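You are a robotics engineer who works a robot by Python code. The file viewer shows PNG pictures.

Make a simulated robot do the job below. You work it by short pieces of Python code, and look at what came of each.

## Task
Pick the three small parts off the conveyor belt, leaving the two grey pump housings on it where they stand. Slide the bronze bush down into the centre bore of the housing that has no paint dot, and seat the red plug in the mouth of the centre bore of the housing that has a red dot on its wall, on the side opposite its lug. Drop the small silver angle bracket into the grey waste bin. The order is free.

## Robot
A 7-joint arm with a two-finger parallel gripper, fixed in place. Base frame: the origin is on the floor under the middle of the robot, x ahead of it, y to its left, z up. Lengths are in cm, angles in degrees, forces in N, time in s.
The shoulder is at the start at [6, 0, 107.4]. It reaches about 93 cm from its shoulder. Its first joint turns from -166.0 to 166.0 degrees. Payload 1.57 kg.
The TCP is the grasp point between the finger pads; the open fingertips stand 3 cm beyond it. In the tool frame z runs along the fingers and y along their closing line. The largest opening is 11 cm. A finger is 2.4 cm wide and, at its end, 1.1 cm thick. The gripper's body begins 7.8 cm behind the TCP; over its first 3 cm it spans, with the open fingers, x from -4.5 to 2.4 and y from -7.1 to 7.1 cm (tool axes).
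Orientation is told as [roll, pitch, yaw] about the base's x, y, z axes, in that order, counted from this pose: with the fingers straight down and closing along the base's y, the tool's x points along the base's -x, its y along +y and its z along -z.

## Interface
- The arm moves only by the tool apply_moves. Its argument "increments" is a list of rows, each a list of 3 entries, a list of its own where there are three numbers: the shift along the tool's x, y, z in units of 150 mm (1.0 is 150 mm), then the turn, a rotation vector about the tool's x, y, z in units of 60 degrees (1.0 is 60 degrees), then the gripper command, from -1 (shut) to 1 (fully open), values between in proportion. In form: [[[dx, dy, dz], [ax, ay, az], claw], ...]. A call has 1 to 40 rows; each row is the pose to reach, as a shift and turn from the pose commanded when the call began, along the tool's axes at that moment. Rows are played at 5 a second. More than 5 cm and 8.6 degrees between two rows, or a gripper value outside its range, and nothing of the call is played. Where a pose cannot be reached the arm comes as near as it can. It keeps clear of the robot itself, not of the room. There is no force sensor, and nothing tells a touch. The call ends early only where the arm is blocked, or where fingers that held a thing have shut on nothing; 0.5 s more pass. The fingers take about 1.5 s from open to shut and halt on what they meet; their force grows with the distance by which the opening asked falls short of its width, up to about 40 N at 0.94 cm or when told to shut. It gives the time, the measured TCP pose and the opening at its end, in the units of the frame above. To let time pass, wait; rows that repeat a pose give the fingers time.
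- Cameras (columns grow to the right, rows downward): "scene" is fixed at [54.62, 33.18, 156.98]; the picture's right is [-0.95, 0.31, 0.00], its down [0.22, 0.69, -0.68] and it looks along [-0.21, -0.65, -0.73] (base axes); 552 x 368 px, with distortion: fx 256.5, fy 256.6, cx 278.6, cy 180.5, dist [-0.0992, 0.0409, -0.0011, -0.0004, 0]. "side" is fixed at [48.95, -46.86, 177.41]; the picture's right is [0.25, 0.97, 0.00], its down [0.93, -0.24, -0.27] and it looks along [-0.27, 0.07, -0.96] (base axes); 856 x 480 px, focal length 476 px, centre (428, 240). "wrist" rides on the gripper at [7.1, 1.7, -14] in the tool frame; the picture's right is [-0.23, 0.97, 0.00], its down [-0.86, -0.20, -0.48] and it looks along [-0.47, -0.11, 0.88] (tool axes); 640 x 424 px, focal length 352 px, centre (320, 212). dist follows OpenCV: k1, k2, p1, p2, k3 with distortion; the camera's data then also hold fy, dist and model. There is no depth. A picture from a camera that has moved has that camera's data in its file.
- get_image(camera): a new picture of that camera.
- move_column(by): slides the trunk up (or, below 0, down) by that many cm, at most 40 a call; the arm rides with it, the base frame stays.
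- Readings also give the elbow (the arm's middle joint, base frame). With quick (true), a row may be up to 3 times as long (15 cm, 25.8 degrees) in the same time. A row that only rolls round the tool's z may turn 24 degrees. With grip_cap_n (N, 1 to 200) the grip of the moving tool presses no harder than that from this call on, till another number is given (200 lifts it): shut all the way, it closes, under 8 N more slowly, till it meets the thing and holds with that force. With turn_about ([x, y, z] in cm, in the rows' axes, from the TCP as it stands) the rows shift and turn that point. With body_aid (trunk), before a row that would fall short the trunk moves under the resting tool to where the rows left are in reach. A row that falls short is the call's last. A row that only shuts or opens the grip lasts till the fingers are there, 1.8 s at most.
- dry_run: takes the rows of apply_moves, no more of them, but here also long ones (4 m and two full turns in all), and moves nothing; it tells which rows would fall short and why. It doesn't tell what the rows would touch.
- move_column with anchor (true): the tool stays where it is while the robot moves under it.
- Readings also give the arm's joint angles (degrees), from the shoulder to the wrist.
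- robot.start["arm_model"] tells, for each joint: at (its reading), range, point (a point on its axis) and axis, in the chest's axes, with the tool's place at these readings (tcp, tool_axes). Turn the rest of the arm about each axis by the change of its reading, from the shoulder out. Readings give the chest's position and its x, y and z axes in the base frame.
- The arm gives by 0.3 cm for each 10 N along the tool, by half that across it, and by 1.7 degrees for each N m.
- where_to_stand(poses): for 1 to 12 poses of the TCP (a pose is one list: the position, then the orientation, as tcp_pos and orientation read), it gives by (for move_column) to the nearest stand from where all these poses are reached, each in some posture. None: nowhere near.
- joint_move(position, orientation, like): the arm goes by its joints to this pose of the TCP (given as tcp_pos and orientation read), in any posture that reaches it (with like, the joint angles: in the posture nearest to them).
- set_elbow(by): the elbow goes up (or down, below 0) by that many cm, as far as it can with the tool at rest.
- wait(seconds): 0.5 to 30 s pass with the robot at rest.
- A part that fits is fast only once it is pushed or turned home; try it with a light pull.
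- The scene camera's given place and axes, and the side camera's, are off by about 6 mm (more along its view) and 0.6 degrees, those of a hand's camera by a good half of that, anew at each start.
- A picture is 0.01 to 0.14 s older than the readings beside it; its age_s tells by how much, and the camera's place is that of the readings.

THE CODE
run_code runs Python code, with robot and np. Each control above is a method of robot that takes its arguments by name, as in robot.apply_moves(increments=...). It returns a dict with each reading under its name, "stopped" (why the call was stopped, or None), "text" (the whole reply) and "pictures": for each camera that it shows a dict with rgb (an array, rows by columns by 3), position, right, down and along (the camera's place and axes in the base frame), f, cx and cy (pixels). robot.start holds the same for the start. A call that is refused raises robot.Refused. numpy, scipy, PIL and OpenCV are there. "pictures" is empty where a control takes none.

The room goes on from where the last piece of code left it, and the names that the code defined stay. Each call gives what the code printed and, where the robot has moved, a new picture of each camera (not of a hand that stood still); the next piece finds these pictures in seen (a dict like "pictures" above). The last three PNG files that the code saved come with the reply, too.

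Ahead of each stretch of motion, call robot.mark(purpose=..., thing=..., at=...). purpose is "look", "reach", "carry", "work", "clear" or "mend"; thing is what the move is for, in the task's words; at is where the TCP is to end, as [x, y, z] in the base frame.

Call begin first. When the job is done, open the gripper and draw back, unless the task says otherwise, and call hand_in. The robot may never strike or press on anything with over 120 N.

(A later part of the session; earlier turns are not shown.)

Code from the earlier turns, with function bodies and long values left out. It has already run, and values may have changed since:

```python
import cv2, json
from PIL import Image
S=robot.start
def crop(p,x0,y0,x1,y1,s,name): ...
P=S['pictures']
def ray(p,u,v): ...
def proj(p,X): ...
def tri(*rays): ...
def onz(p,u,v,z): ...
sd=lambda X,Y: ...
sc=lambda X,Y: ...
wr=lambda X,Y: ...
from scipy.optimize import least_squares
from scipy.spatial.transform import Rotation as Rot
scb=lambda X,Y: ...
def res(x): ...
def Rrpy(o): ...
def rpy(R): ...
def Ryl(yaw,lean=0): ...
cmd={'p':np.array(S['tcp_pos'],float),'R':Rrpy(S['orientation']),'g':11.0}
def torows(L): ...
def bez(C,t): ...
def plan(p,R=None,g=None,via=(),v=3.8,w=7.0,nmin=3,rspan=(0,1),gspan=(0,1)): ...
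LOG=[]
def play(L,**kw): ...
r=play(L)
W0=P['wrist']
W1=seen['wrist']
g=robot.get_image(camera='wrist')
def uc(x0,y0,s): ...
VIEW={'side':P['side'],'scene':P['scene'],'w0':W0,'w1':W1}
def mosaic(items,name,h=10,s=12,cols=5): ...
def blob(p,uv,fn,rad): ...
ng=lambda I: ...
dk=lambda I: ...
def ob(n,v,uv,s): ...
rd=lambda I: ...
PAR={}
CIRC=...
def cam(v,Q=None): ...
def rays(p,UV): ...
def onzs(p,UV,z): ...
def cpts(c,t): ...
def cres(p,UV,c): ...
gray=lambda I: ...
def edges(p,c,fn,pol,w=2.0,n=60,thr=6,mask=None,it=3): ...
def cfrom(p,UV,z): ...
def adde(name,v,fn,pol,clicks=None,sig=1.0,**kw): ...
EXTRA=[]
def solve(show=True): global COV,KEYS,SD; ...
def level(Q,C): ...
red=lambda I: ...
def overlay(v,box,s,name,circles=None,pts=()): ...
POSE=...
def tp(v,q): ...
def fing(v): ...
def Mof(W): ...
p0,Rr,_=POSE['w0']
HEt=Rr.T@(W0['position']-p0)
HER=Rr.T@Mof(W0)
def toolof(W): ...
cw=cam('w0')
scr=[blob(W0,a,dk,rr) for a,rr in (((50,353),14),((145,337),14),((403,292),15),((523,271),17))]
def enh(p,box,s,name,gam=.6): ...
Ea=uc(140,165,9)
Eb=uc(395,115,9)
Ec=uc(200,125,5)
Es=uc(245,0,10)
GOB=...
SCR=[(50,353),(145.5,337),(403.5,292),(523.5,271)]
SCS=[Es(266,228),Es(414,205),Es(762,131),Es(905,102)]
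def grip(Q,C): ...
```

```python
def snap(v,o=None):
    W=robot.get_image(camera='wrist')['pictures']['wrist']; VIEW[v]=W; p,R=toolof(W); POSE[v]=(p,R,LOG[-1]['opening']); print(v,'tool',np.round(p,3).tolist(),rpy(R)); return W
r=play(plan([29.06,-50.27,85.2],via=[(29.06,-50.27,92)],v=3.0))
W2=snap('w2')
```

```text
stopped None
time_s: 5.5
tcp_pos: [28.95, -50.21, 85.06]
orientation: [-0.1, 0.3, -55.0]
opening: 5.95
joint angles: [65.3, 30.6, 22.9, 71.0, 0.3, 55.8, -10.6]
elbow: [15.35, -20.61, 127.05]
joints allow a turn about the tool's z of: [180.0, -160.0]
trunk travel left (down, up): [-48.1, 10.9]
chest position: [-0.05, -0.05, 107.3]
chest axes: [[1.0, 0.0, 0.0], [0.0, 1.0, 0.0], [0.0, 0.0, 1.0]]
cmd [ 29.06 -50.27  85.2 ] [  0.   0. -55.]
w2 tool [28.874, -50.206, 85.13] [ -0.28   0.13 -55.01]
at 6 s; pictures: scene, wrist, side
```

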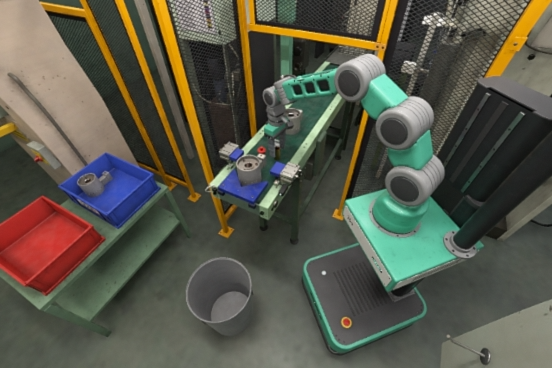

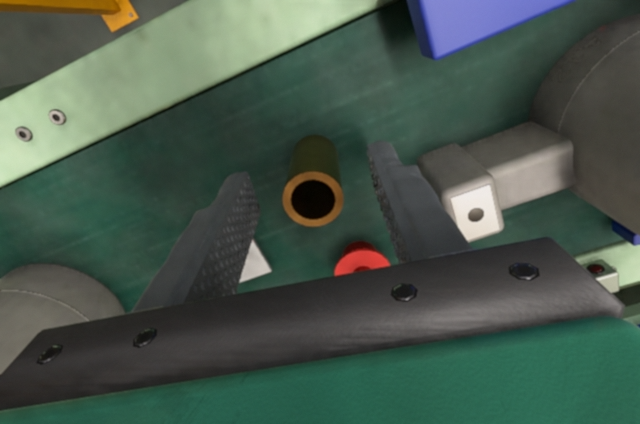

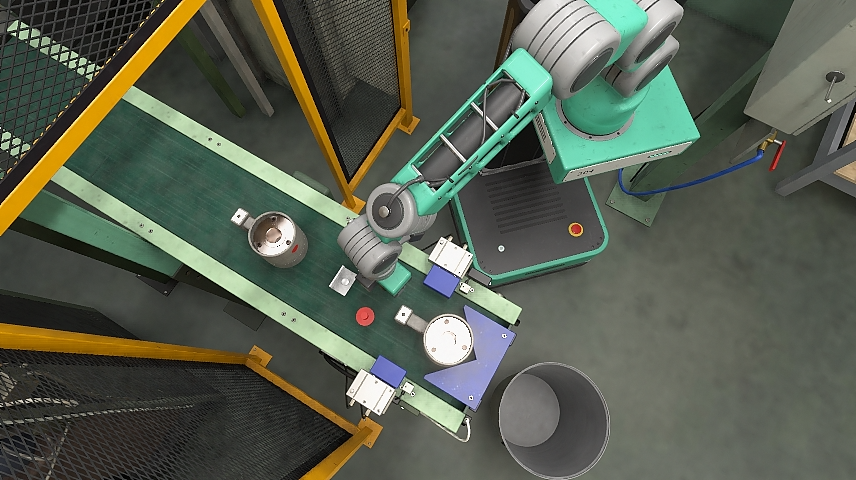

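```python
READ={'w0':S,'w1':LOG[0],'w2':LOG[1]}
def upd_he():
    global HEt,HER
    T=[];Q=[]
    for v,r in READ.items():
        R=Rrpy(r['orientation']); Q.append(R.T@Mof(VIEW[v]))
    HER=Rot.from_matrix(np.array(Q)).mean().as_matrix()
    for v,r in READ.items():
        R=Mof(VIEW[v])@HER.T; T.append(R.T@(VIEW[v]['position']-np.array(r['tcp_pos'])))
    HEt=np.mean(T,0)
    for v in POSE: POSE[v]=(*toolof(VIEW[v]),POSE[v][2])
    return np.array(T)
print(upd_he())
def snap(v):
    W=robot.get_image(camera='wrist')['pictures']['wrist']; VIEW[v]=W; READ[v]=LOG[-1]; POSE[v]=(0,0,LOG[-1]['opening']); upd_he(); p,R,_=POSE[v]; print(v,'tool',np.round(p,3).tolist(),rpy(R)); return W
ob('sA','w2',blob(W2,(24,133),ng,11),.3);ob('sB','w2',blob(W2,(57,117),ng,11),.3);ob('lug2','w2',blob(W2,(475,214),dk,10),.3)
ob('brk4','w2',(271.5,270),.8)
adde('bushO','w2',red,-1,w=3);adde('bushI','w2',red,1,w=3)
adde('flange','w2',red,-1,w=3,mask=lambda u,v:v<274-(u-335)*.16-3)
adde('H1base','w2',red,-1,w=4,thr=3,n=120,mask=lambda u,v:v<305 and u>10,sig=1.5)
adde('H2base','w2',red,-1,w=4,thr=2,n=120,mask=lambda u,v:30<v<115 and u<600,sig=1.5)
solve()
p,R,_=POSE['w2'];print('bush in tool',R.T@(np.array([PAR['bx'],PAR['by'],PAR['bz']])-p))
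overlay('w2',(230,120,420,290),6,'a.png',['bushO','bushI','bushB','flange','knob'])
enh(W2,(270,120,400,290),6,'b.png')
```

```text
[[  7.11   1.76 -13.86]
 [  7.22   1.85 -13.98]
 [  7.16   1.7  -13.93]]
bushO w2 60 [ 29.04 -50.34  84.28   1.42]
bushI w2 60 [ 29.04 -50.33  84.28   1.01]
flange w2 24 [ 34.71 -55.99  80.33   1.88]
H1base w2 37 [ 15.36 -70.17  78.     4.9 ]
H2base w2 0 [ 43.67 -41.18  78.     4.75]
cost 58.85936912005606
he0=0.322(0.03) he1=0.106(0.08) he2=0.301(0.17) he3=-0.142(0.11) he4=0.211(0.08) he5=-0.057(0.09) side0=-0.079(0.17) side1=0.105(0.23) side2=0.474(0.21) side3=-0.030(0.14) side4=0.252(0.10) side5=-0.253(0.09) scene0=-0.008(0.42) scene1=-0.010(0.44) scene2=0.247(0.46) scene3=-0.168(0.21) scene4=-0.189(0.21) scene5=0.044(0.31) bx=29.047(0.03) by=-50.275(0.06) bz=84.328(0.19) bR=1.407(0.01) br=0.994(0.01) belt=78.546(0.20) px=34.677(0.05) py=-55.915(0.07) fz=80.399(0.20) fR=1.882(0.01) kz=81.898(0.21) kR=0.698(0.02) h2x=43.670(0.06) h2y=-41.275(0.07) h1x=15.701(0.05) h1y=-69.250(0.06) rimz=88.045(0.18) rimR=4.594(0.01) rimIz=87.800(5.00) rimIR=4.350(5.00) boz=86.719(0.18) boR=1.545(0.01) bsz=86.800(5.00) bsR=2.500(5.00) baseR=4.658(0.07) ga=1.172(0.03) gd=0.058(0.04) gz=2.776(0.16) sx=2.288(0.06) sy1=2.528(0.03) sy2=4.623(0.05) sz=-8.820(0.17)
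Vs1 [ 45.42 -29.87  80.46] [('side', 0.0), ('scene', 0.1)]
Vs2 [ 55.05 -39.44  80.5 ] [('side', 0.1), ('scene', 0.5)]
b11 [ 12.43 -68.72  86.98] [('side', 1.0), ('w1', 0.2)]
b12 [ 17.84 -66.72  86.98] [('side', 0.3), ('w0', 0.2)]
b13 [ 16.86 -72.45  86.98] [('side', 0.9), ('w0', 0.5), ('w1', 0.3)]
b21 [ 40.42 -40.68  86.98] [('side', 0.2), ('w1', 0.1)]
b22 [ 45.79 -38.73  86.97] [('side', 0.4), ('w1', 0.2)]
b23 [ 44.79 -44.34  86.98] [('side', 0.1), ('w1', 0.0)]
brk2 [ 26.93 -61.7   80.47] [('side', 0.4), ('w1', 0.4)]
brk3 [ 25.69 -55.66  78.53] [('side', 0.1), ('w1', 0.1)]
brk4 [ 29.35 -59.37  78.53] [('side', 0.0), ('w1', 0.3), ('w2', 0.4)]
brkd [ 26.52 -58.41  79.39] [('side', 0.2), ('w1', 0.2)]
dot [ 18.99 -65.99  85.57] [('side', 0.0), ('scene', 0.1), ('w1', 0.1)]
lug1 [  8.72 -76.36  83.86] [('side', 0.2), ('w1', 0.4)]
lug2 [ 36.71 -48.3   83.87] [('scene', 0.4), ('side', 0.1), ('w1', 0.1), ('w2', 0.1)]
sA [ 12.9  -55.23  78.74] [('side', 0.1), ('w0', 0.0), ('w1', 0.1), ('scene', 0.2), ('w2', 0.0)]
sB [ 14.65 -53.48  78.74] [('side', 0.1), ('w0', 0.1), ('w1', 0.0), ('scene', 0.6), ('w2', 0.1)]
sC [ 29.8  -72.09  78.73] [('side', 0.0), ('scene', 0.3)]
sD [ 31.56 -70.35  78.74] [('side', 0.0), ('scene', 0.4)]
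sE [-13.47 -81.64  78.73] [('side', 0.0), ('w0', 0.0)]
sF [-11.71 -79.88  78.74] [('side', 0.0), ('w0', 0.0)]
sG [  3.43 -98.5   78.74] [('side', 0.0), ('w0', 0.0)]
sH [  5.18 -96.73  78.73] [('side', 0.1), ('w0', 0.1)]
[('bushO', 'w1', 0.18), ('bushI', 'w1', 0.23), ('bushO', 'side', 0.07), ('bushI', 'side', 0.05), ('flange', 'w1', 0.12), ('flange', 'side', 0.15), ('knob', 'w1', 0.16), ('H2bore', 'w1', 0.48), ('H1bore', 'w1', 0.96), ('H2rim', 'w1', 0.28), ('H1rim', 'w1', 0.69), ('H2rim', 'side', 0.14), ('H1rim', 'w0', 0.3), ('bushO', 'w2', 0.14), ('bushI', 'w2', 0.15), ('flange', 'w2', 0.11), ('H1base', 'w2', 0.24)]
w0 [-0.    0.02 -0.   -0.    0.02  0.01]
w1 [-0.    0.01  0.   -0.03 -0.02  0.  ]
w2 [ 0.01 -0.03  0.    0.03  0.01 -0.01]
bush in tool [-0.11  0.11  0.74]
at 6 s; pictures: a.png, b.png
```

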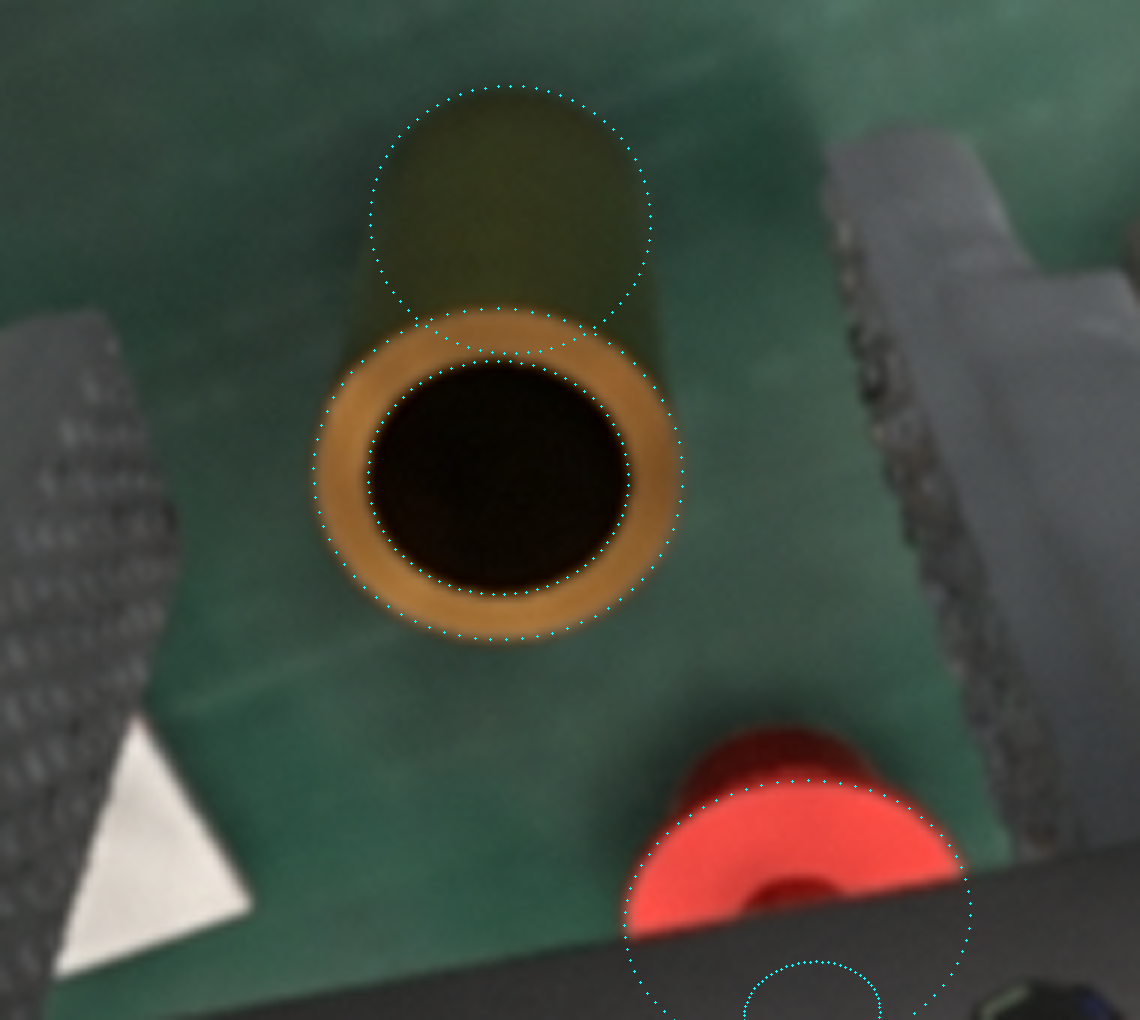

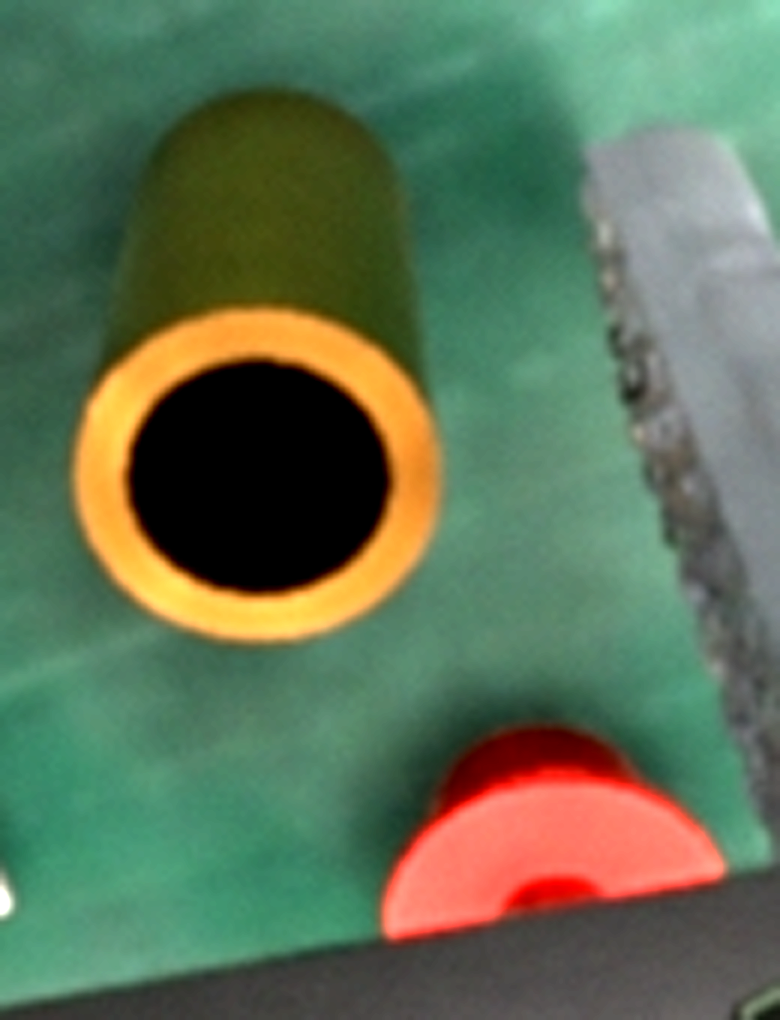

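```python
r=play([(cmd['p'],cmd['R'],0.0)],grip_cap_n=20)
W3=snap('w3')
def held(v,name,c0,fn,pol,**kw):
    # circle of known radius, free centre; returns centre in base and tool frames
    p=cam(v);E,c=edges(p,c0,fn,pol,**kw); R_=c0[3]
    f=least_squares(lambda x:cres(p,E,[*x,R_]),c[:3]); tp_,R,_=POSE[v]
    print(name,len(E),'fixed z',np.round(c,3).tolist(),'tool',np.round(R.T@(c[:3]-tp_),3).tolist(),'| free',np.round(f.x,3).tolist(),np.round(R.T@(f.x-tp_),3).tolist()); return c
VIEW['x2']=W2;POSE['x2']=POSE['w2']
for v in('x2','w3'):
    held(v,'O',[PAR[k] for k in CIRC['bushO']],red,-1,w=4);held(v,'I',[PAR[k] for k in CIRC['bushI']],red,1,w=4)
overlay('w3',(250,120,380,250),7,'a.png',['bushO','bushI','bushB'])
```

```text
stopped None
time_s: 7.7
tcp_pos: [28.97, -50.22, 85.11]
orientation: [-0.1, 0.3, -55.0]
opening: 2.69
joint angles: [65.3, 30.6, 22.8, 71.0, 0.3, 55.9, -10.6]
elbow: [15.35, -20.61, 127.05]
joints allow a turn about the tool's z of: [180.0, -160.0]
trunk travel left (down, up): [-48.1, 10.9]
chest position: [-0.05, -0.06, 107.3]
chest axes: [[1.0, 0.0, 0.0], [0.0, 1.0, 0.0], [0.0, 0.0, 1.0]]
cmd [ 29.06 -50.27  85.2 ] [  0.   0. -55.]
w3 tool [28.932, -50.252, 85.112] [ -0.14   0.27 -55.  ]
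O 60 fixed z [29.048, -50.318, 84.328, 1.404] tool [-0.147, 0.072, 0.737] | free [29.053, -50.331, 84.301] [-0.16, 0.068, 0.764]
I 60 fixed z [29.048, -50.315, 84.328, 1.002] tool [-0.144, 0.073, 0.737] | free [29.03, -50.262, 84.44] [-0.09, 0.089, 0.625]
O 41 fixed z [28.993, -50.353, 84.328, 1.404] tool [-0.121, -0.007, 0.784] | free [29.003, -50.371, 84.288] [-0.142, -0.009, 0.823]
I 60 fixed z [28.99, -50.348, 84.328, 1.003] tool [-0.115, -0.006, 0.784] | free [28.968, -50.285, 84.462] [-0.051, 0.012, 0.65]
at 8 s; pictures: scene, wrist, side, a.png
```

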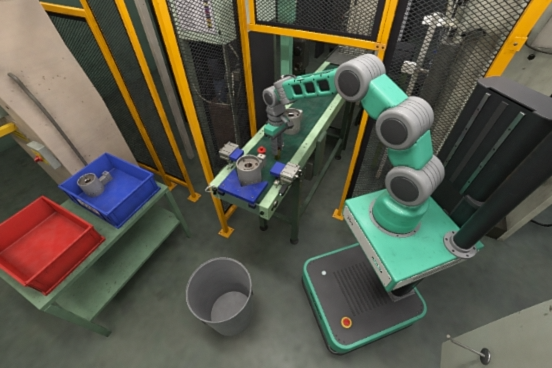

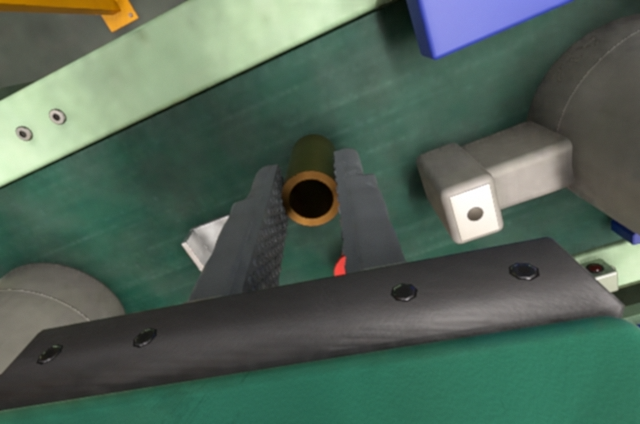

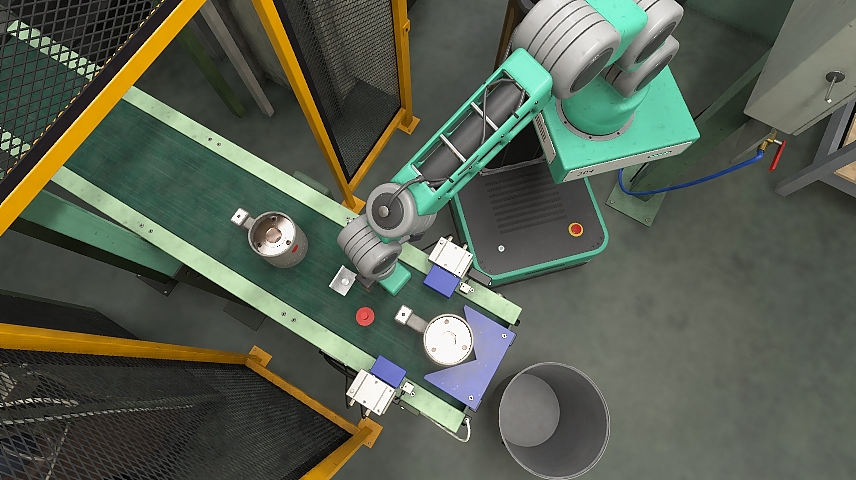

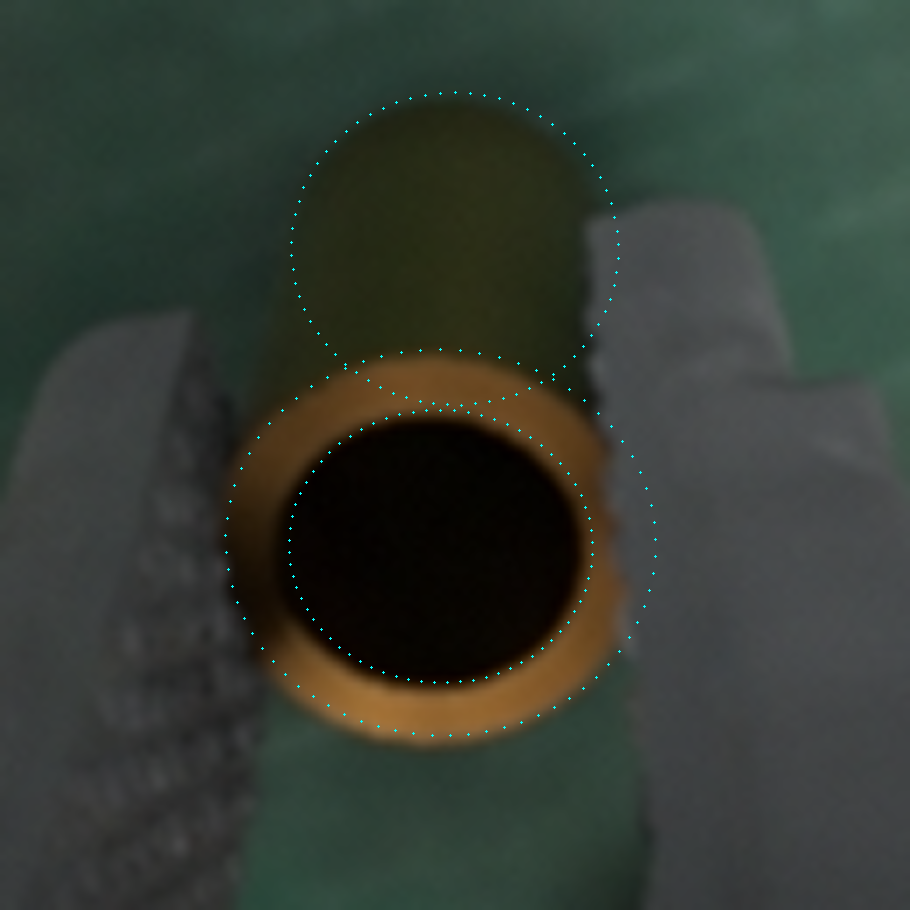

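```python
del VIEW['x2'],POSE['x2']
robot.mark(purpose='carry',thing='bronze bush',at=[43.7,-41.2,90.0])
L=plan([43.72,-41.22,97.3],via=[(29.06,-50.27,98),(30,-49.7,100.5)])
for q,_,_ in L: print(q, round(np.hypot(q[0]-43.67,q[1]+41.27)-6.1,1), round(q[2]-6.8-88.3,1))
r=play(L)
W4=snap('w4')
crop(W4,210,50,430,260,5,'a.png')
```

```text
[ 29.06 -50.27  85.85] 11.1 -9.3
[ 29.08 -50.26  87.61] 11.0 -7.5
[ 29.16 -50.21  90.26] 10.9 -4.8
[ 29.52 -49.99  93.5 ] 10.5 -1.6
[ 30.8  -49.2   96.76] 9.0 1.7
[ 33.63 -47.46  98.39] 5.7 3.3
[ 36.72 -45.55  98.52] 2.1 3.4
[ 39.48 -43.84  98.17] -1.2 3.1
[ 41.7  -42.47  97.75] -3.8 2.6
[ 43.18 -41.55  97.42] -5.5 2.3
[ 43.72 -41.22  97.3 ] -6.0 2.2
stopped stopped in row 9: the held thing left the tool; the commanded pose is now the measured one
time_s: 10.4
tcp_pos: [41.5, -42.48, 97.52]
orientation: [-0.2, 0.0, -55.1]
opening: 0.02
joint angles: [50.1, 23.8, 17.0, 69.2, 0.5, 70.0, 4.6]
elbow: [18.18, -14.98, 131.24]
joints allow a turn about the tool's z of: [160.0, -170.0]
trunk travel left (down, up): [-48.1, 10.9]
chest position: [-0.06, -0.04, 107.3]
chest axes: [[1.0, 0.0, 0.0001], [0.0, 1.0, -0.0002], [-0.0001, 0.0002, 1.0]]
stopped in row 9: the held thing left the tool; the commanded pose is now the measured one
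cmd [ 43.72 -41.22  97.3 ] [  0.   0. -55.]
w4 tool [41.362, -42.455, 97.665] [ -0.06  -0.05 -55.13]
at 10 s; pictures: scene, wrist, side, a.png
```

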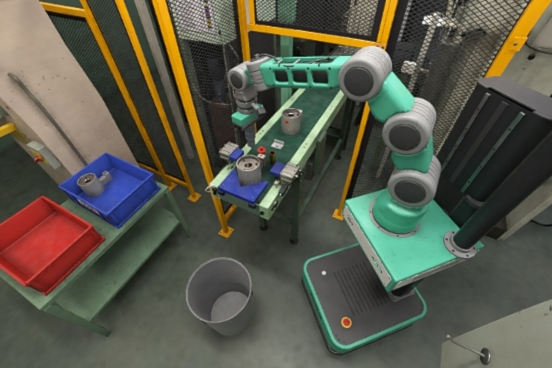

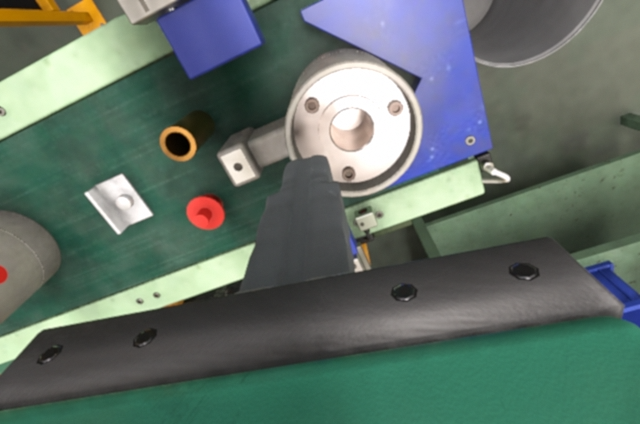

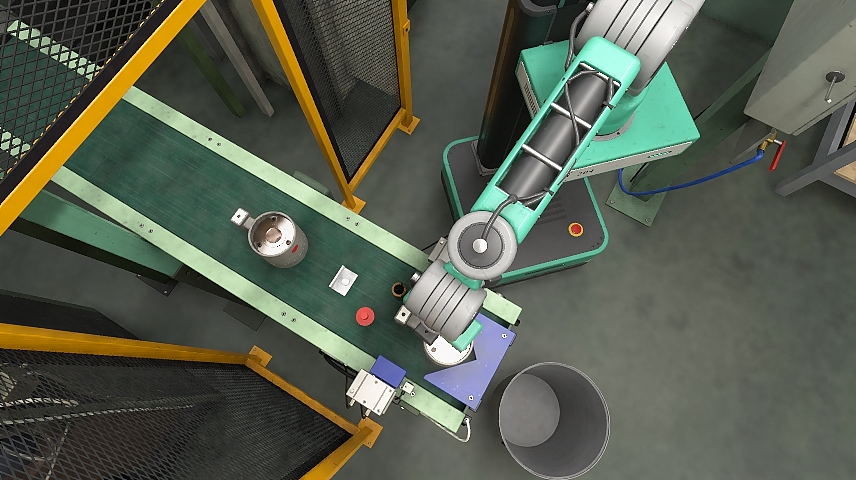

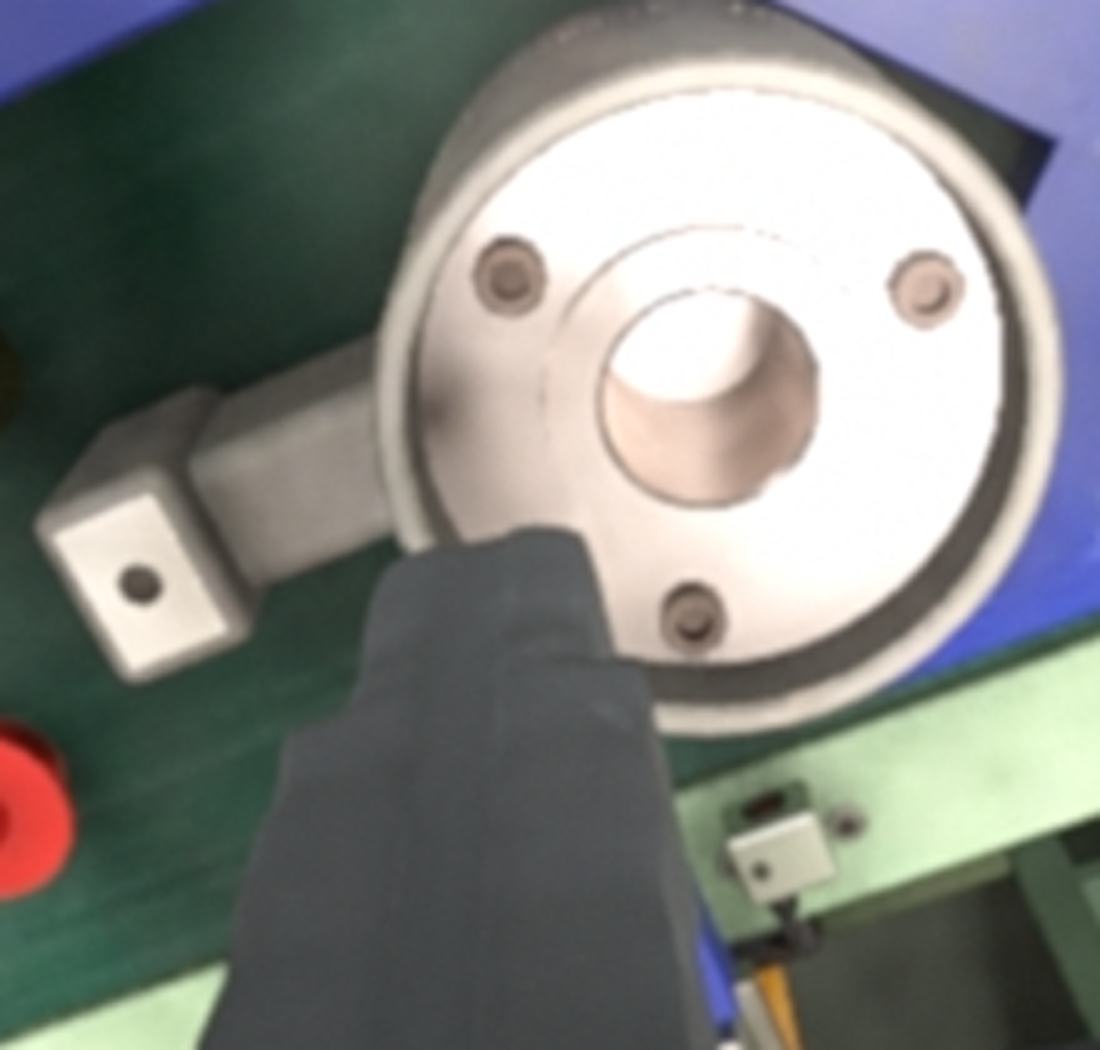

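```python
def play(L,**kw):
    r=robot.apply_moves(increments=torows(L),**kw)
    cmd['p'],cmd['R'],cmd['g']=np.array(L[-1][0],float),L[-1][1],L[-1][2]
    if r['stopped']: cmd['p'],cmd['R']=np.array(r['tcp_pos'],float),Rrpy(r['orientation'])
    print('stopped',r['stopped'],'| t',r['time_s'],r['tcp_pos'],r['orientation'],'open',r['opening'],r['joint angles']); print('cmd',cmd['p'],rpy(cmd['R']))
    LOG.append(r); return r
cmd['p'],cmd['R']=(np.array(r['tcp_pos'])+POSE['w4'][0])/2,POSE['w4'][1]
print(upd_he())
VIEW['side2']=seen['side'];VIEW['scene2']=seen['scene']
A4=uc(210,50,5)
ob('lug2','w4',blob(W4,A4(139,584),dk,6.5),.3)
for n,a in (('b21',(509,275)),('b22',(929,291)),('b23',(693,620))): ob(n,'w4',A4(*a),.4)
ob('Vs2','w4',(470,140.5),.6)
ob('sC','w4',blob(W4,(140,300),ng,5.5),.4);ob('sD','w4',blob(W4,(156,295),ng,5.5),.4)
PAR.update(cx=31.5,cy=-48.5,cz=84.33,botz=82.,botR=1.5,chz=86.8,chR=1.6)
CIRC.update(bush2O=('cx','cy','cz','bR'),bush2I=('cx','cy','cz','br'),bush2B=('cx','cy','belt','bR'),H2bot=('h2x','h2y','botz','botR'))
adde('bush2O','w4',red,-1,[(160,141),(197,146),(176,126),(180,162)],w=3)
adde('bush2I','w4',red,1,[(165,142),(191,146),(176,131),(180,156)],w=3)
adde('flange','w4',red,-1,w=2.5,mask=lambda u,v:v>205)
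adde('H2rim','w4',gray,-1,w=2.5,n=90,thr=10,mask=lambda u,v:not(v>155 and u<345))
adde('H2bot','w4',gray,-1,[A4(612,370),A4(640,393),A4(680,402),A4(720,392),A4(745,365)],w=1.5,thr=5,mask=lambda u,v:v>120 and u>333)
solve()
overlay('w4',(70,40,440,260),3,'a.png',[k for k in CIRC if not k in('bushO','bushI','bushB')])
overlay('w4',(270,50,430,210),7,'b.png',['H2rim','H2bore','H2bot','H2boss'])
crop(seen['side'],320,240,480,370,6,'c.png')
```

```text
[[  7.12   1.76 -13.85]
 [  7.22   1.84 -13.97]
 [  7.17   1.7  -13.92]
 [  7.16   1.7  -13.92]
 [  7.29   1.63 -14.1 ]]
bush2O w4 60 [ 31.87 -47.91  84.33   1.43]
bush2I w4 60 [ 31.85 -47.93  84.33   0.97]
flange w4 40 [ 34.77 -55.85  80.4    1.9 ]
H2rim w4 58 [ 43.73 -41.23  88.05   4.6 ]
H2bot w4 18 [ 43.6  -41.11  82.     1.48]
cost 67.84313336185
he0=0.368(0.03) he1=0.110(0.08) he2=0.305(0.16) he3=-0.114(0.10) he4=0.191(0.07) he5=-0.068(0.08) side0=0.008(0.16) side1=0.146(0.22) side2=0.408(0.20) side3=-0.033(0.13) side4=0.227(0.10) side5=-0.233(0.08) scene0=-0.032(0.42) scene1=-0.061(0.42) scene2=0.275(0.45) scene3=-0.202(0.21) scene4=-0.213(0.21) scene5=0.166(0.28) bx=29.092(0.03) by=-50.256(0.05) bz=84.265(0.18) bR=1.414(0.01) br=0.991(0.01) belt=78.495(0.19) px=34.746(0.04) py=-55.919(0.06) fz=80.302(0.19) fR=1.892(0.01) kz=81.791(0.19) kR=0.700(0.02) h2x=43.741(0.05) h2y=-41.240(0.06) h1x=15.730(0.05) h1y=-69.252(0.06) rimz=88.007(0.18) rimR=4.602(0.01) rimIz=87.800(5.00) rimIR=4.350(5.00) boz=86.674(0.18) boR=1.547(0.01) bsz=86.800(5.00) bsR=2.500(5.00) baseR=4.669(0.07) ga=1.176(0.03) gd=0.067(0.03) gz=2.778(0.15) sx=2.298(0.06) sy1=2.530(0.03) sy2=4.626(0.05) sz=-8.853(0.17) cx=31.858(0.07) cy=-47.942(0.11) cz=84.299(0.27) botz=81.106(0.68) botR=1.548(0.17) chz=86.800(5.00) chR=1.600(5.00)
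Vs1 [ 45.49 -29.86  80.54] [('side', 0.0), ('scene', 0.1)]
Vs2 [ 55.11 -39.49  80.67] [('side', 0.3), ('scene', 0.5), ('w4', 0.3)]
b11 [ 12.45 -68.73  86.93] [('side', 1.0), ('w1', 0.2)]
b12 [ 17.87 -66.71  86.93] [('side', 0.3), ('w0', 0.2)]
b13 [ 16.89 -72.46  86.93] [('side', 0.9), ('w0', 0.5), ('w1', 0.3)]
b21 [ 40.47 -40.63  86.93] [('side', 0.3), ('w1', 0.3), ('w4', 0.2)]
b22 [ 45.85 -38.69  86.92] [('side', 0.4), ('w1', 0.1), ('w4', 0.1)]
b23 [ 44.85 -44.3   86.93] [('side', 0.1), ('w1', 0.3), ('w4', 0.2)]
brk2 [ 26.97 -61.7   80.41] [('side', 0.4), ('w1', 0.4)]
brk3 [ 25.73 -55.65  78.46] [('side', 0.1), ('w1', 0.1)]
brk4 [ 29.39 -59.36  78.46] [('side', 0.0), ('w1', 0.3), ('w2', 0.4)]
brkd [ 26.56 -58.4   79.32] [('side', 0.2), ('w1', 0.2)]
dot [ 19.02 -65.98  85.53] [('side', 0.0), ('scene', 0.1), ('w1', 0.1)]
lug1 [  8.73 -76.38  83.8 ] [('side', 0.1), ('w1', 0.3)]
lug2 [ 36.76 -48.27  83.81] [('scene', 0.3), ('side', 0.1), ('w1', 0.1), ('w2', 0.2), ('w4', 0.2)]
sA [ 12.92 -55.21  78.69] [('side', 0.1), ('w0', 0.0), ('w1', 0.1), ('scene', 0.2), ('w2', 0.0)]
sB [ 14.67 -53.45  78.69] [('side', 0.0), ('w0', 0.1), ('w1', 0.1), ('scene', 0.6), ('w2', 0.1)]
sC [ 29.84 -72.1   78.69] [('side', 0.0), ('scene', 0.2), ('w4', 0.1)]
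sD [ 31.6  -70.36  78.69] [('side', 0.0), ('scene', 0.5), ('w4', 0.0)]
sE [-13.48 -81.65  78.69] [('side', 0.0), ('w0', 0.0)]
sF [-11.72 -79.89  78.69] [('side', 0.0), ('w0', 0.0)]
sG [  3.43 -98.54  78.69] [('side', 0.0), ('w0', 0.0)]
sH [  5.19 -96.76  78.69] [('side', 0.1), ('w0', 0.1)]
[('bushO', 'w1', 0.13), ('bushI', 'w1', 0.17), ('bushO', 'side', 0.08), ('bushI', 'side', 0.05), ('flange', 'w1', 0.13), ('flange', 'side', 0.18), ('knob', 'w1', 0.16), ('H2bore', 'w1', 0.49), ('H1bore', 'w1', 0.98), ('H2rim', 'w1', 0.26), ('H1rim', 'w1', 0.67), ('H2rim', 'side', 0.14), ('H1rim', 'w0', 0.29), ('bushO', 'w2', 0.2), ('bushI', 'w2', 0.26), ('flange', 'w2', 0.12), ('H1base', 'w2', 0.24), ('bush2O', 'w4', 0.21), ('bush2I', 'w4', 0.28), ('flange', 'w4', 0.15), ('H2rim', 'w4', 0.2), ('H2bot', 'w4', 0.23)]
w0 [ 0.    0.02 -0.   -0.01  0.01  0.01]
w1 [ 0.    0.01 -0.   -0.02  0.    0.01]
w2 [ 0.02 -0.05  0.01  0.04  0.02 -0.02]
w3 [-0. -0.  0. -0. -0. -0.]
w4 [-0.02  0.01  0.   -0.01 -0.02 -0.  ]
at 10 s; pictures: a.png, b.png, c.png
```

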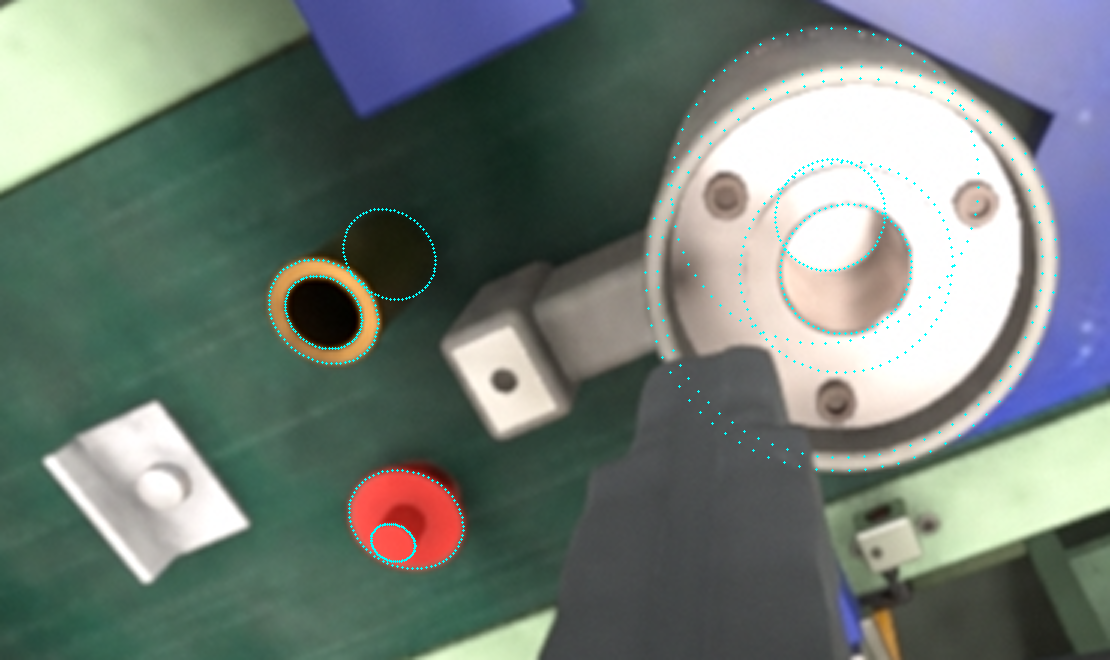

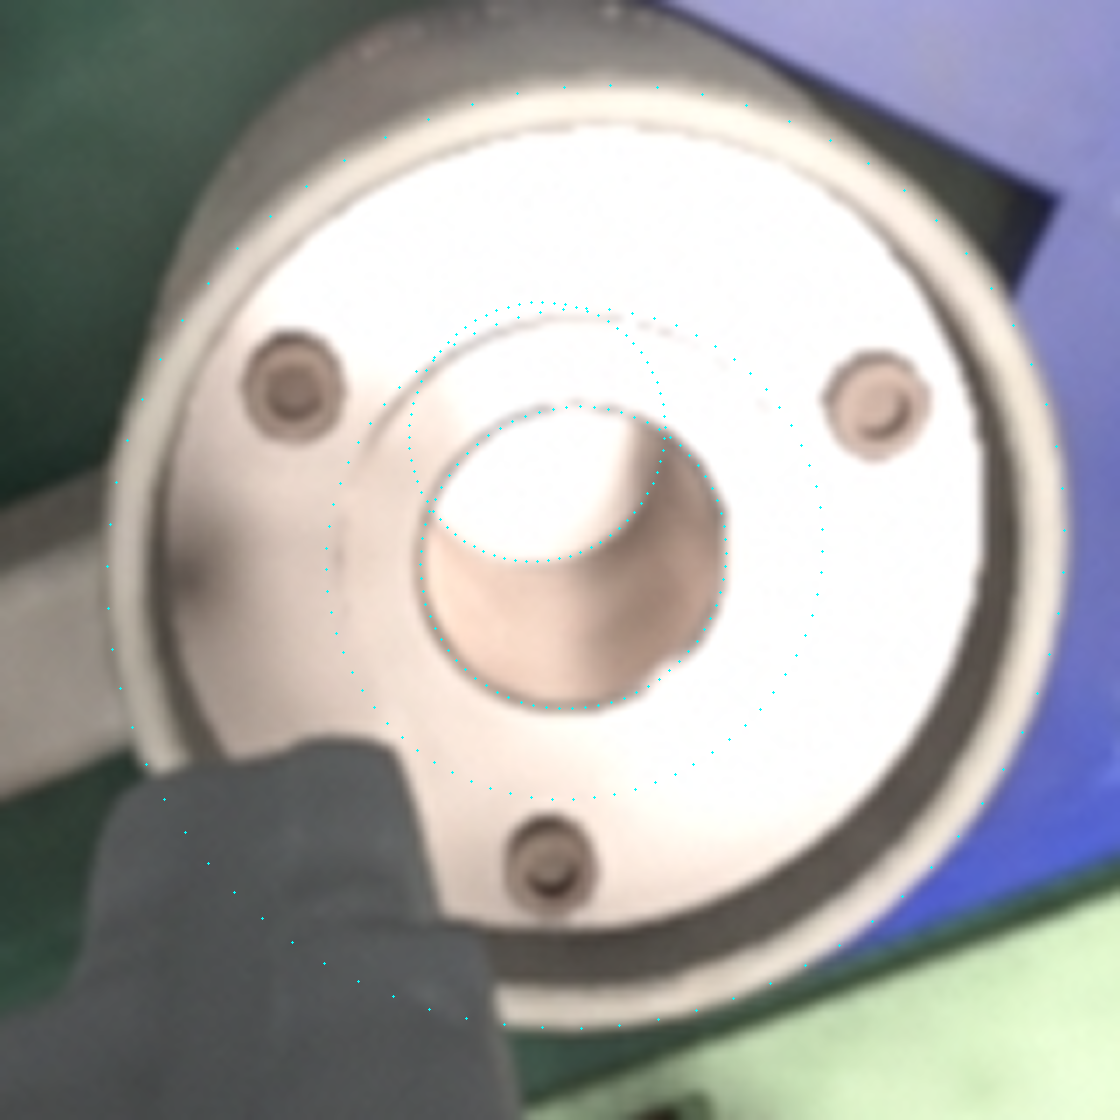

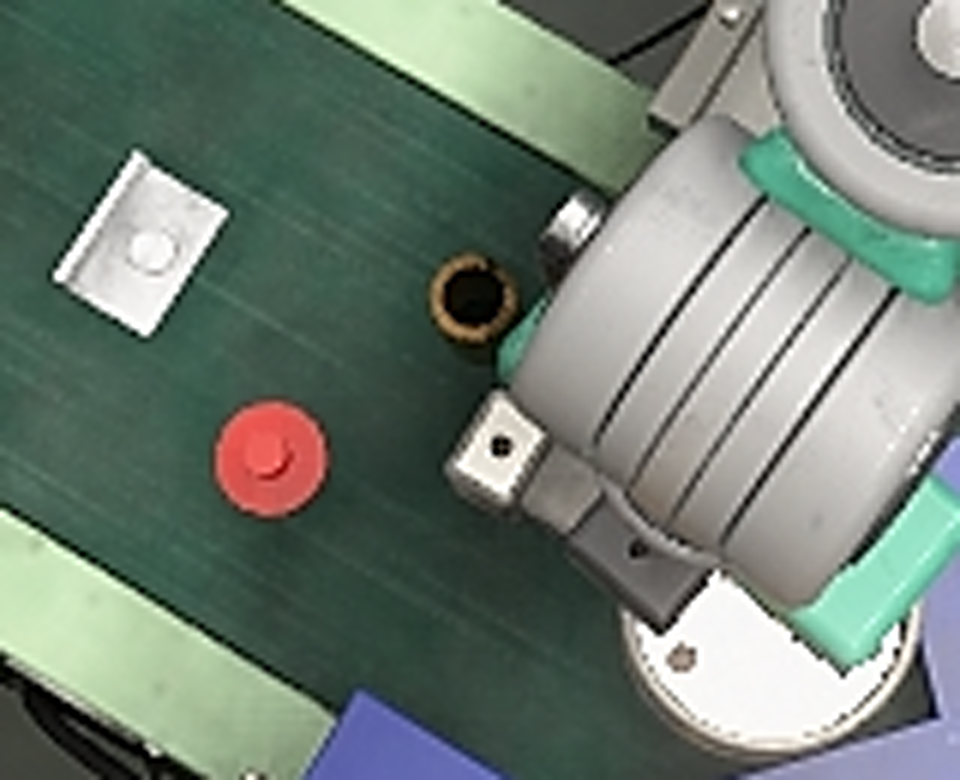

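```python
adde('bush2I','side2',red,1,n=24,w=1.2); solve(False); print(PAR['cx'],PAR['cy'],PAR['cz'])
Xp,e=tri(ray(cam('w4'),191,79),ray(cam('w2'),434,59),ray(cam('w1'),393,47));print('pusher corner',Xp,e)
push=np.array([onz(cam('w4'),u,v,Xp[2]) for u,v in[(191,79),(263,44),(236,-8),(157,21)]]);print(push)
lug=np.array([onz(cam('w4'),*A4(u,v),83.6) for u,v in[(30,520),(165,462),(255,632),(125,692)]]);print(lug)
# finger outer profile
p,R,_=POSE['w4']
for uv in [A4(585,540),A4(610,650),A4(640,675),A4(675,800),A4(730,1040),A4(380,580),A4(350,705),A4(290,740),A4(255,860),A4(200,1040)]:
    o,d=ray(cam('w4'),*uv);o=R.T@(o-p);d=R.T@d;print(o+d*(1.2-o[0])/d[0])
def pdist(poly,pts): return min(-cv2.pointPolygonTest(poly[:,:2].astype('f4'),(float(q[0]),float(q[1])),True) for q in pts)
for yaw in (-90,-75,-65,-55,-45,-35,0,15,30,45):
    R=Ryl(yaw);o=4.4/2
    F=[np.array([31.86,-47.94,0])+R@[x,s*y,0] for s in(-1,1) for x in np.linspace(-1.2,1.2,7) for y in np.linspace(o,o+1.7,6)]
    print(yaw,round(pdist(push,F),2),round(pdist(lug,F),2))
```

```text
bush2I side2 24 [ 31.84 -47.98  84.3    0.99]
31.840046028420975 -47.973107105200995 84.22835801410412
pusher corner [ 31.51 -42.97  83.16] [0.05, 0.01, 0.04]
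[[ 31.53 -43.01  83.16]
 [ 35.87 -38.69  83.16]
 [ 33.2  -36.31  83.16]
 [ 28.5  -40.07  83.16]]
[[ 34.75 -47.91  83.6 ]
 [ 36.54 -46.13  83.6 ]
 [ 38.78 -48.44  83.6 ]
 [ 37.03 -50.36  83.6 ]]
[1.2  1.04 2.1 ]
[ 1.2   1.2  -0.58]
[ 1.2   1.42 -1.19]
[ 1.2   1.56 -3.3 ]
[ 1.2   1.69 -6.06]
[ 1.2  -0.98  2.24]
[ 1.2  -0.99 -0.58]
[ 1.2  -1.44 -1.02]
[ 1.2  -1.45 -2.94]
[ 1.2  -1.46 -5.08]
-90 4.17 -0.72
-75 3.85 -0.75
-65 3.43 -0.43
-55 3.03 0.17
-45 2.52 0.82
-35 1.86 1.22
0 1.03 2.73
15 0.96 2.1
30 1.12 1.46
45 2.05 0.8
at 10 s; pictures: none, as the robot has not moved
```

```python
robot.mark(purpose='mend',thing='bronze bush',at=[31.85,-48.0,83.4])
T=np.array([31.87,-48.0,83.4])
L=plan(T,Ryl(-32),4.7,via=[(32.5,-47.6,98),(T[0],T[1],97),(T[0],T[1],95),(T[0],T[1],93)],v=2.8,rspan=(0,.6),gspan=(0,.15))
for q,R,g_ in L: print(q,rpy(R)[2].round(1),round(g_,1))
r=play(L,grip_cap_n=200)
W5=snap('w5')
held('w5','I',[PAR[k] for k in CIRC['bush2I']],red,1,w=4)
```

```text
[ 41.09 -42.66  97.61] -54.5 0.5
[ 40.13 -43.21  97.64] -52.7 2.0
[ 38.68 -44.05  97.67] -49.9 4.2
[ 36.84 -45.11  97.63] -46.4 4.7
[ 34.73 -46.33  97.37] -42.4 4.7
[ 32.69 -47.52  96.3 ] -38.1 4.7
[ 31.97 -47.94  93.78] -33.6 4.7
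[ 31.88 -47.99  91.15] -32.0 4.7
[ 31.87 -48.    88.7 ] -32.0 4.7
[ 31.87 -48.    86.57] -32.0 4.7
[ 31.87 -48.    84.9 ] -32.0 4.7
[ 31.87 -48.    83.8 ] -32.0 4.7
[ 31.87 -48.    83.4 ] -32.0 4.7
stopped None | t 13.4 [31.9, -48.07, 83.4] [-0.1, 0.2, -32.2] open 4.65 [61.7, 30.3, 24.3, 72.2, 0.2, 53.4, -29.5]
cmd [ 31.87 -48.    83.4 ] [  0.   0. -32.]
w5 tool [31.878, -48.118, 83.518] [  0.06   0.18 -32.27]
I 60 fixed z [31.906, -48.108, 84.228, 1.017] tool [-0.016, 0.025, -0.711] | free [31.793, -47.98, 84.542] [0.149, 0.072, -1.024]
at 13 s; pictures: scene, wrist, side
```

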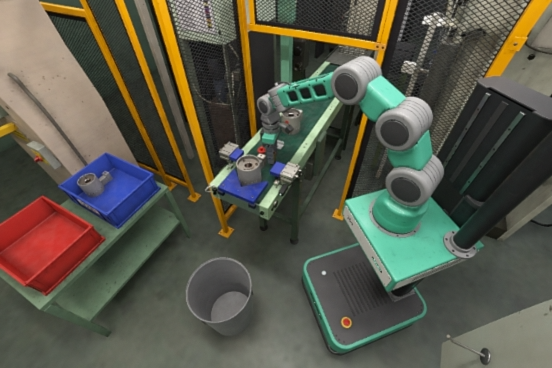

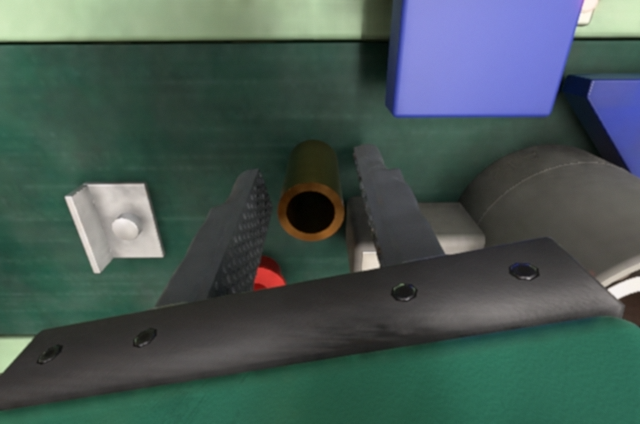

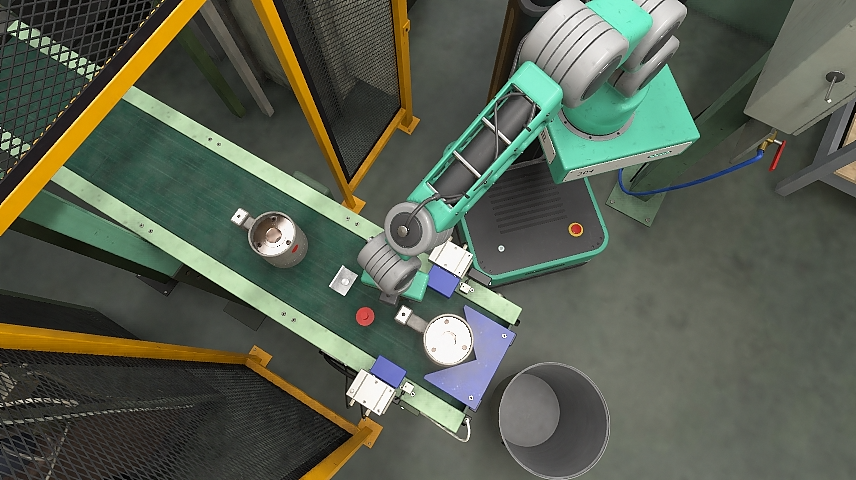

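```python
r=play([(cmd['p'],cmd['R'],0.0)])
W6=snap('w6')
def heldb(v):
    c=np.r_[tp(v,[0,0,-.8]),1.005]; held(v,'I',c,red,1,w=4,thr=3); c[3]=1.405; held(v,'O',c,red,-1,w=4,thr=3,mask=lambda u,v:u<328)
heldb('w5');heldb('w6')
r=play(plan(cmd['p']+[0,0,1.5],nmin=3))
W7=snap('w7');heldb('w7')
Image.fromarray(np.hstack([crop(W,250,125,380,255,4,'a.png') for W in (W5,W6,W7)])).save('a.png')
```

```text
stopped None | t 14.6 [31.9, -48.07, 83.41] [0.0, 0.3, -31.9] open 2.75 [61.7, 30.2, 24.3, 72.2, 0.2, 53.4, -29.9]
cmd [ 31.87 -48.    83.4 ] [  0.   0. -32.]
w6 tool [31.835, -48.083, 83.283] [  0.08   0.16 -31.82]
I 60 fixed z [31.866, -48.063, 84.339, 1.008] tool [0.05, 0.034, -0.8] | free [31.851, -48.046, 84.38] [0.072, 0.04, -0.841]
O 34 fixed z [31.867, -48.068, 84.339, 1.407] tool [0.046, 0.029, -0.8] | free [31.863, -48.062, 84.351] [0.053, 0.032, -0.812]
I 60 fixed z [31.783, -48.049, 84.083, 1.009] tool [0.064, 0.002, -0.8] | free [31.764, -48.028, 84.136] [0.092, 0.01, -0.853]
O 22 fixed z [31.79, -48.045, 84.083, 1.409] tool [0.06, 0.01, -0.8] | free [31.773, -48.02, 84.138] [0.089, 0.021, -0.854]
stopped None | t 15.7 [31.84, -48.18, 84.94] [0.0, 0.3, -31.9] open 2.75 [61.7, 28.9, 23.8, 72.5, 0.2, 54.9, -29.9]
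cmd [ 31.87 -48.    84.9 ] [  0.   0. -32.]
w7 tool [31.737, -48.113, 84.981] [ -0.07   0.19 -31.91]
I 60 fixed z [31.674, -48.072, 85.781, 1.013] tool [0.077, 0.001, -0.8] | free [31.636, -48.029, 85.886] [0.133, 0.017, -0.905]
O 20 fixed z [31.682, -48.067, 85.781, 1.408] tool [0.073, 0.009, -0.8] | free [31.667, -48.052, 85.821] [0.095, 0.014, -0.84]
at 16 s; pictures: scene, wrist, side, a.png
```

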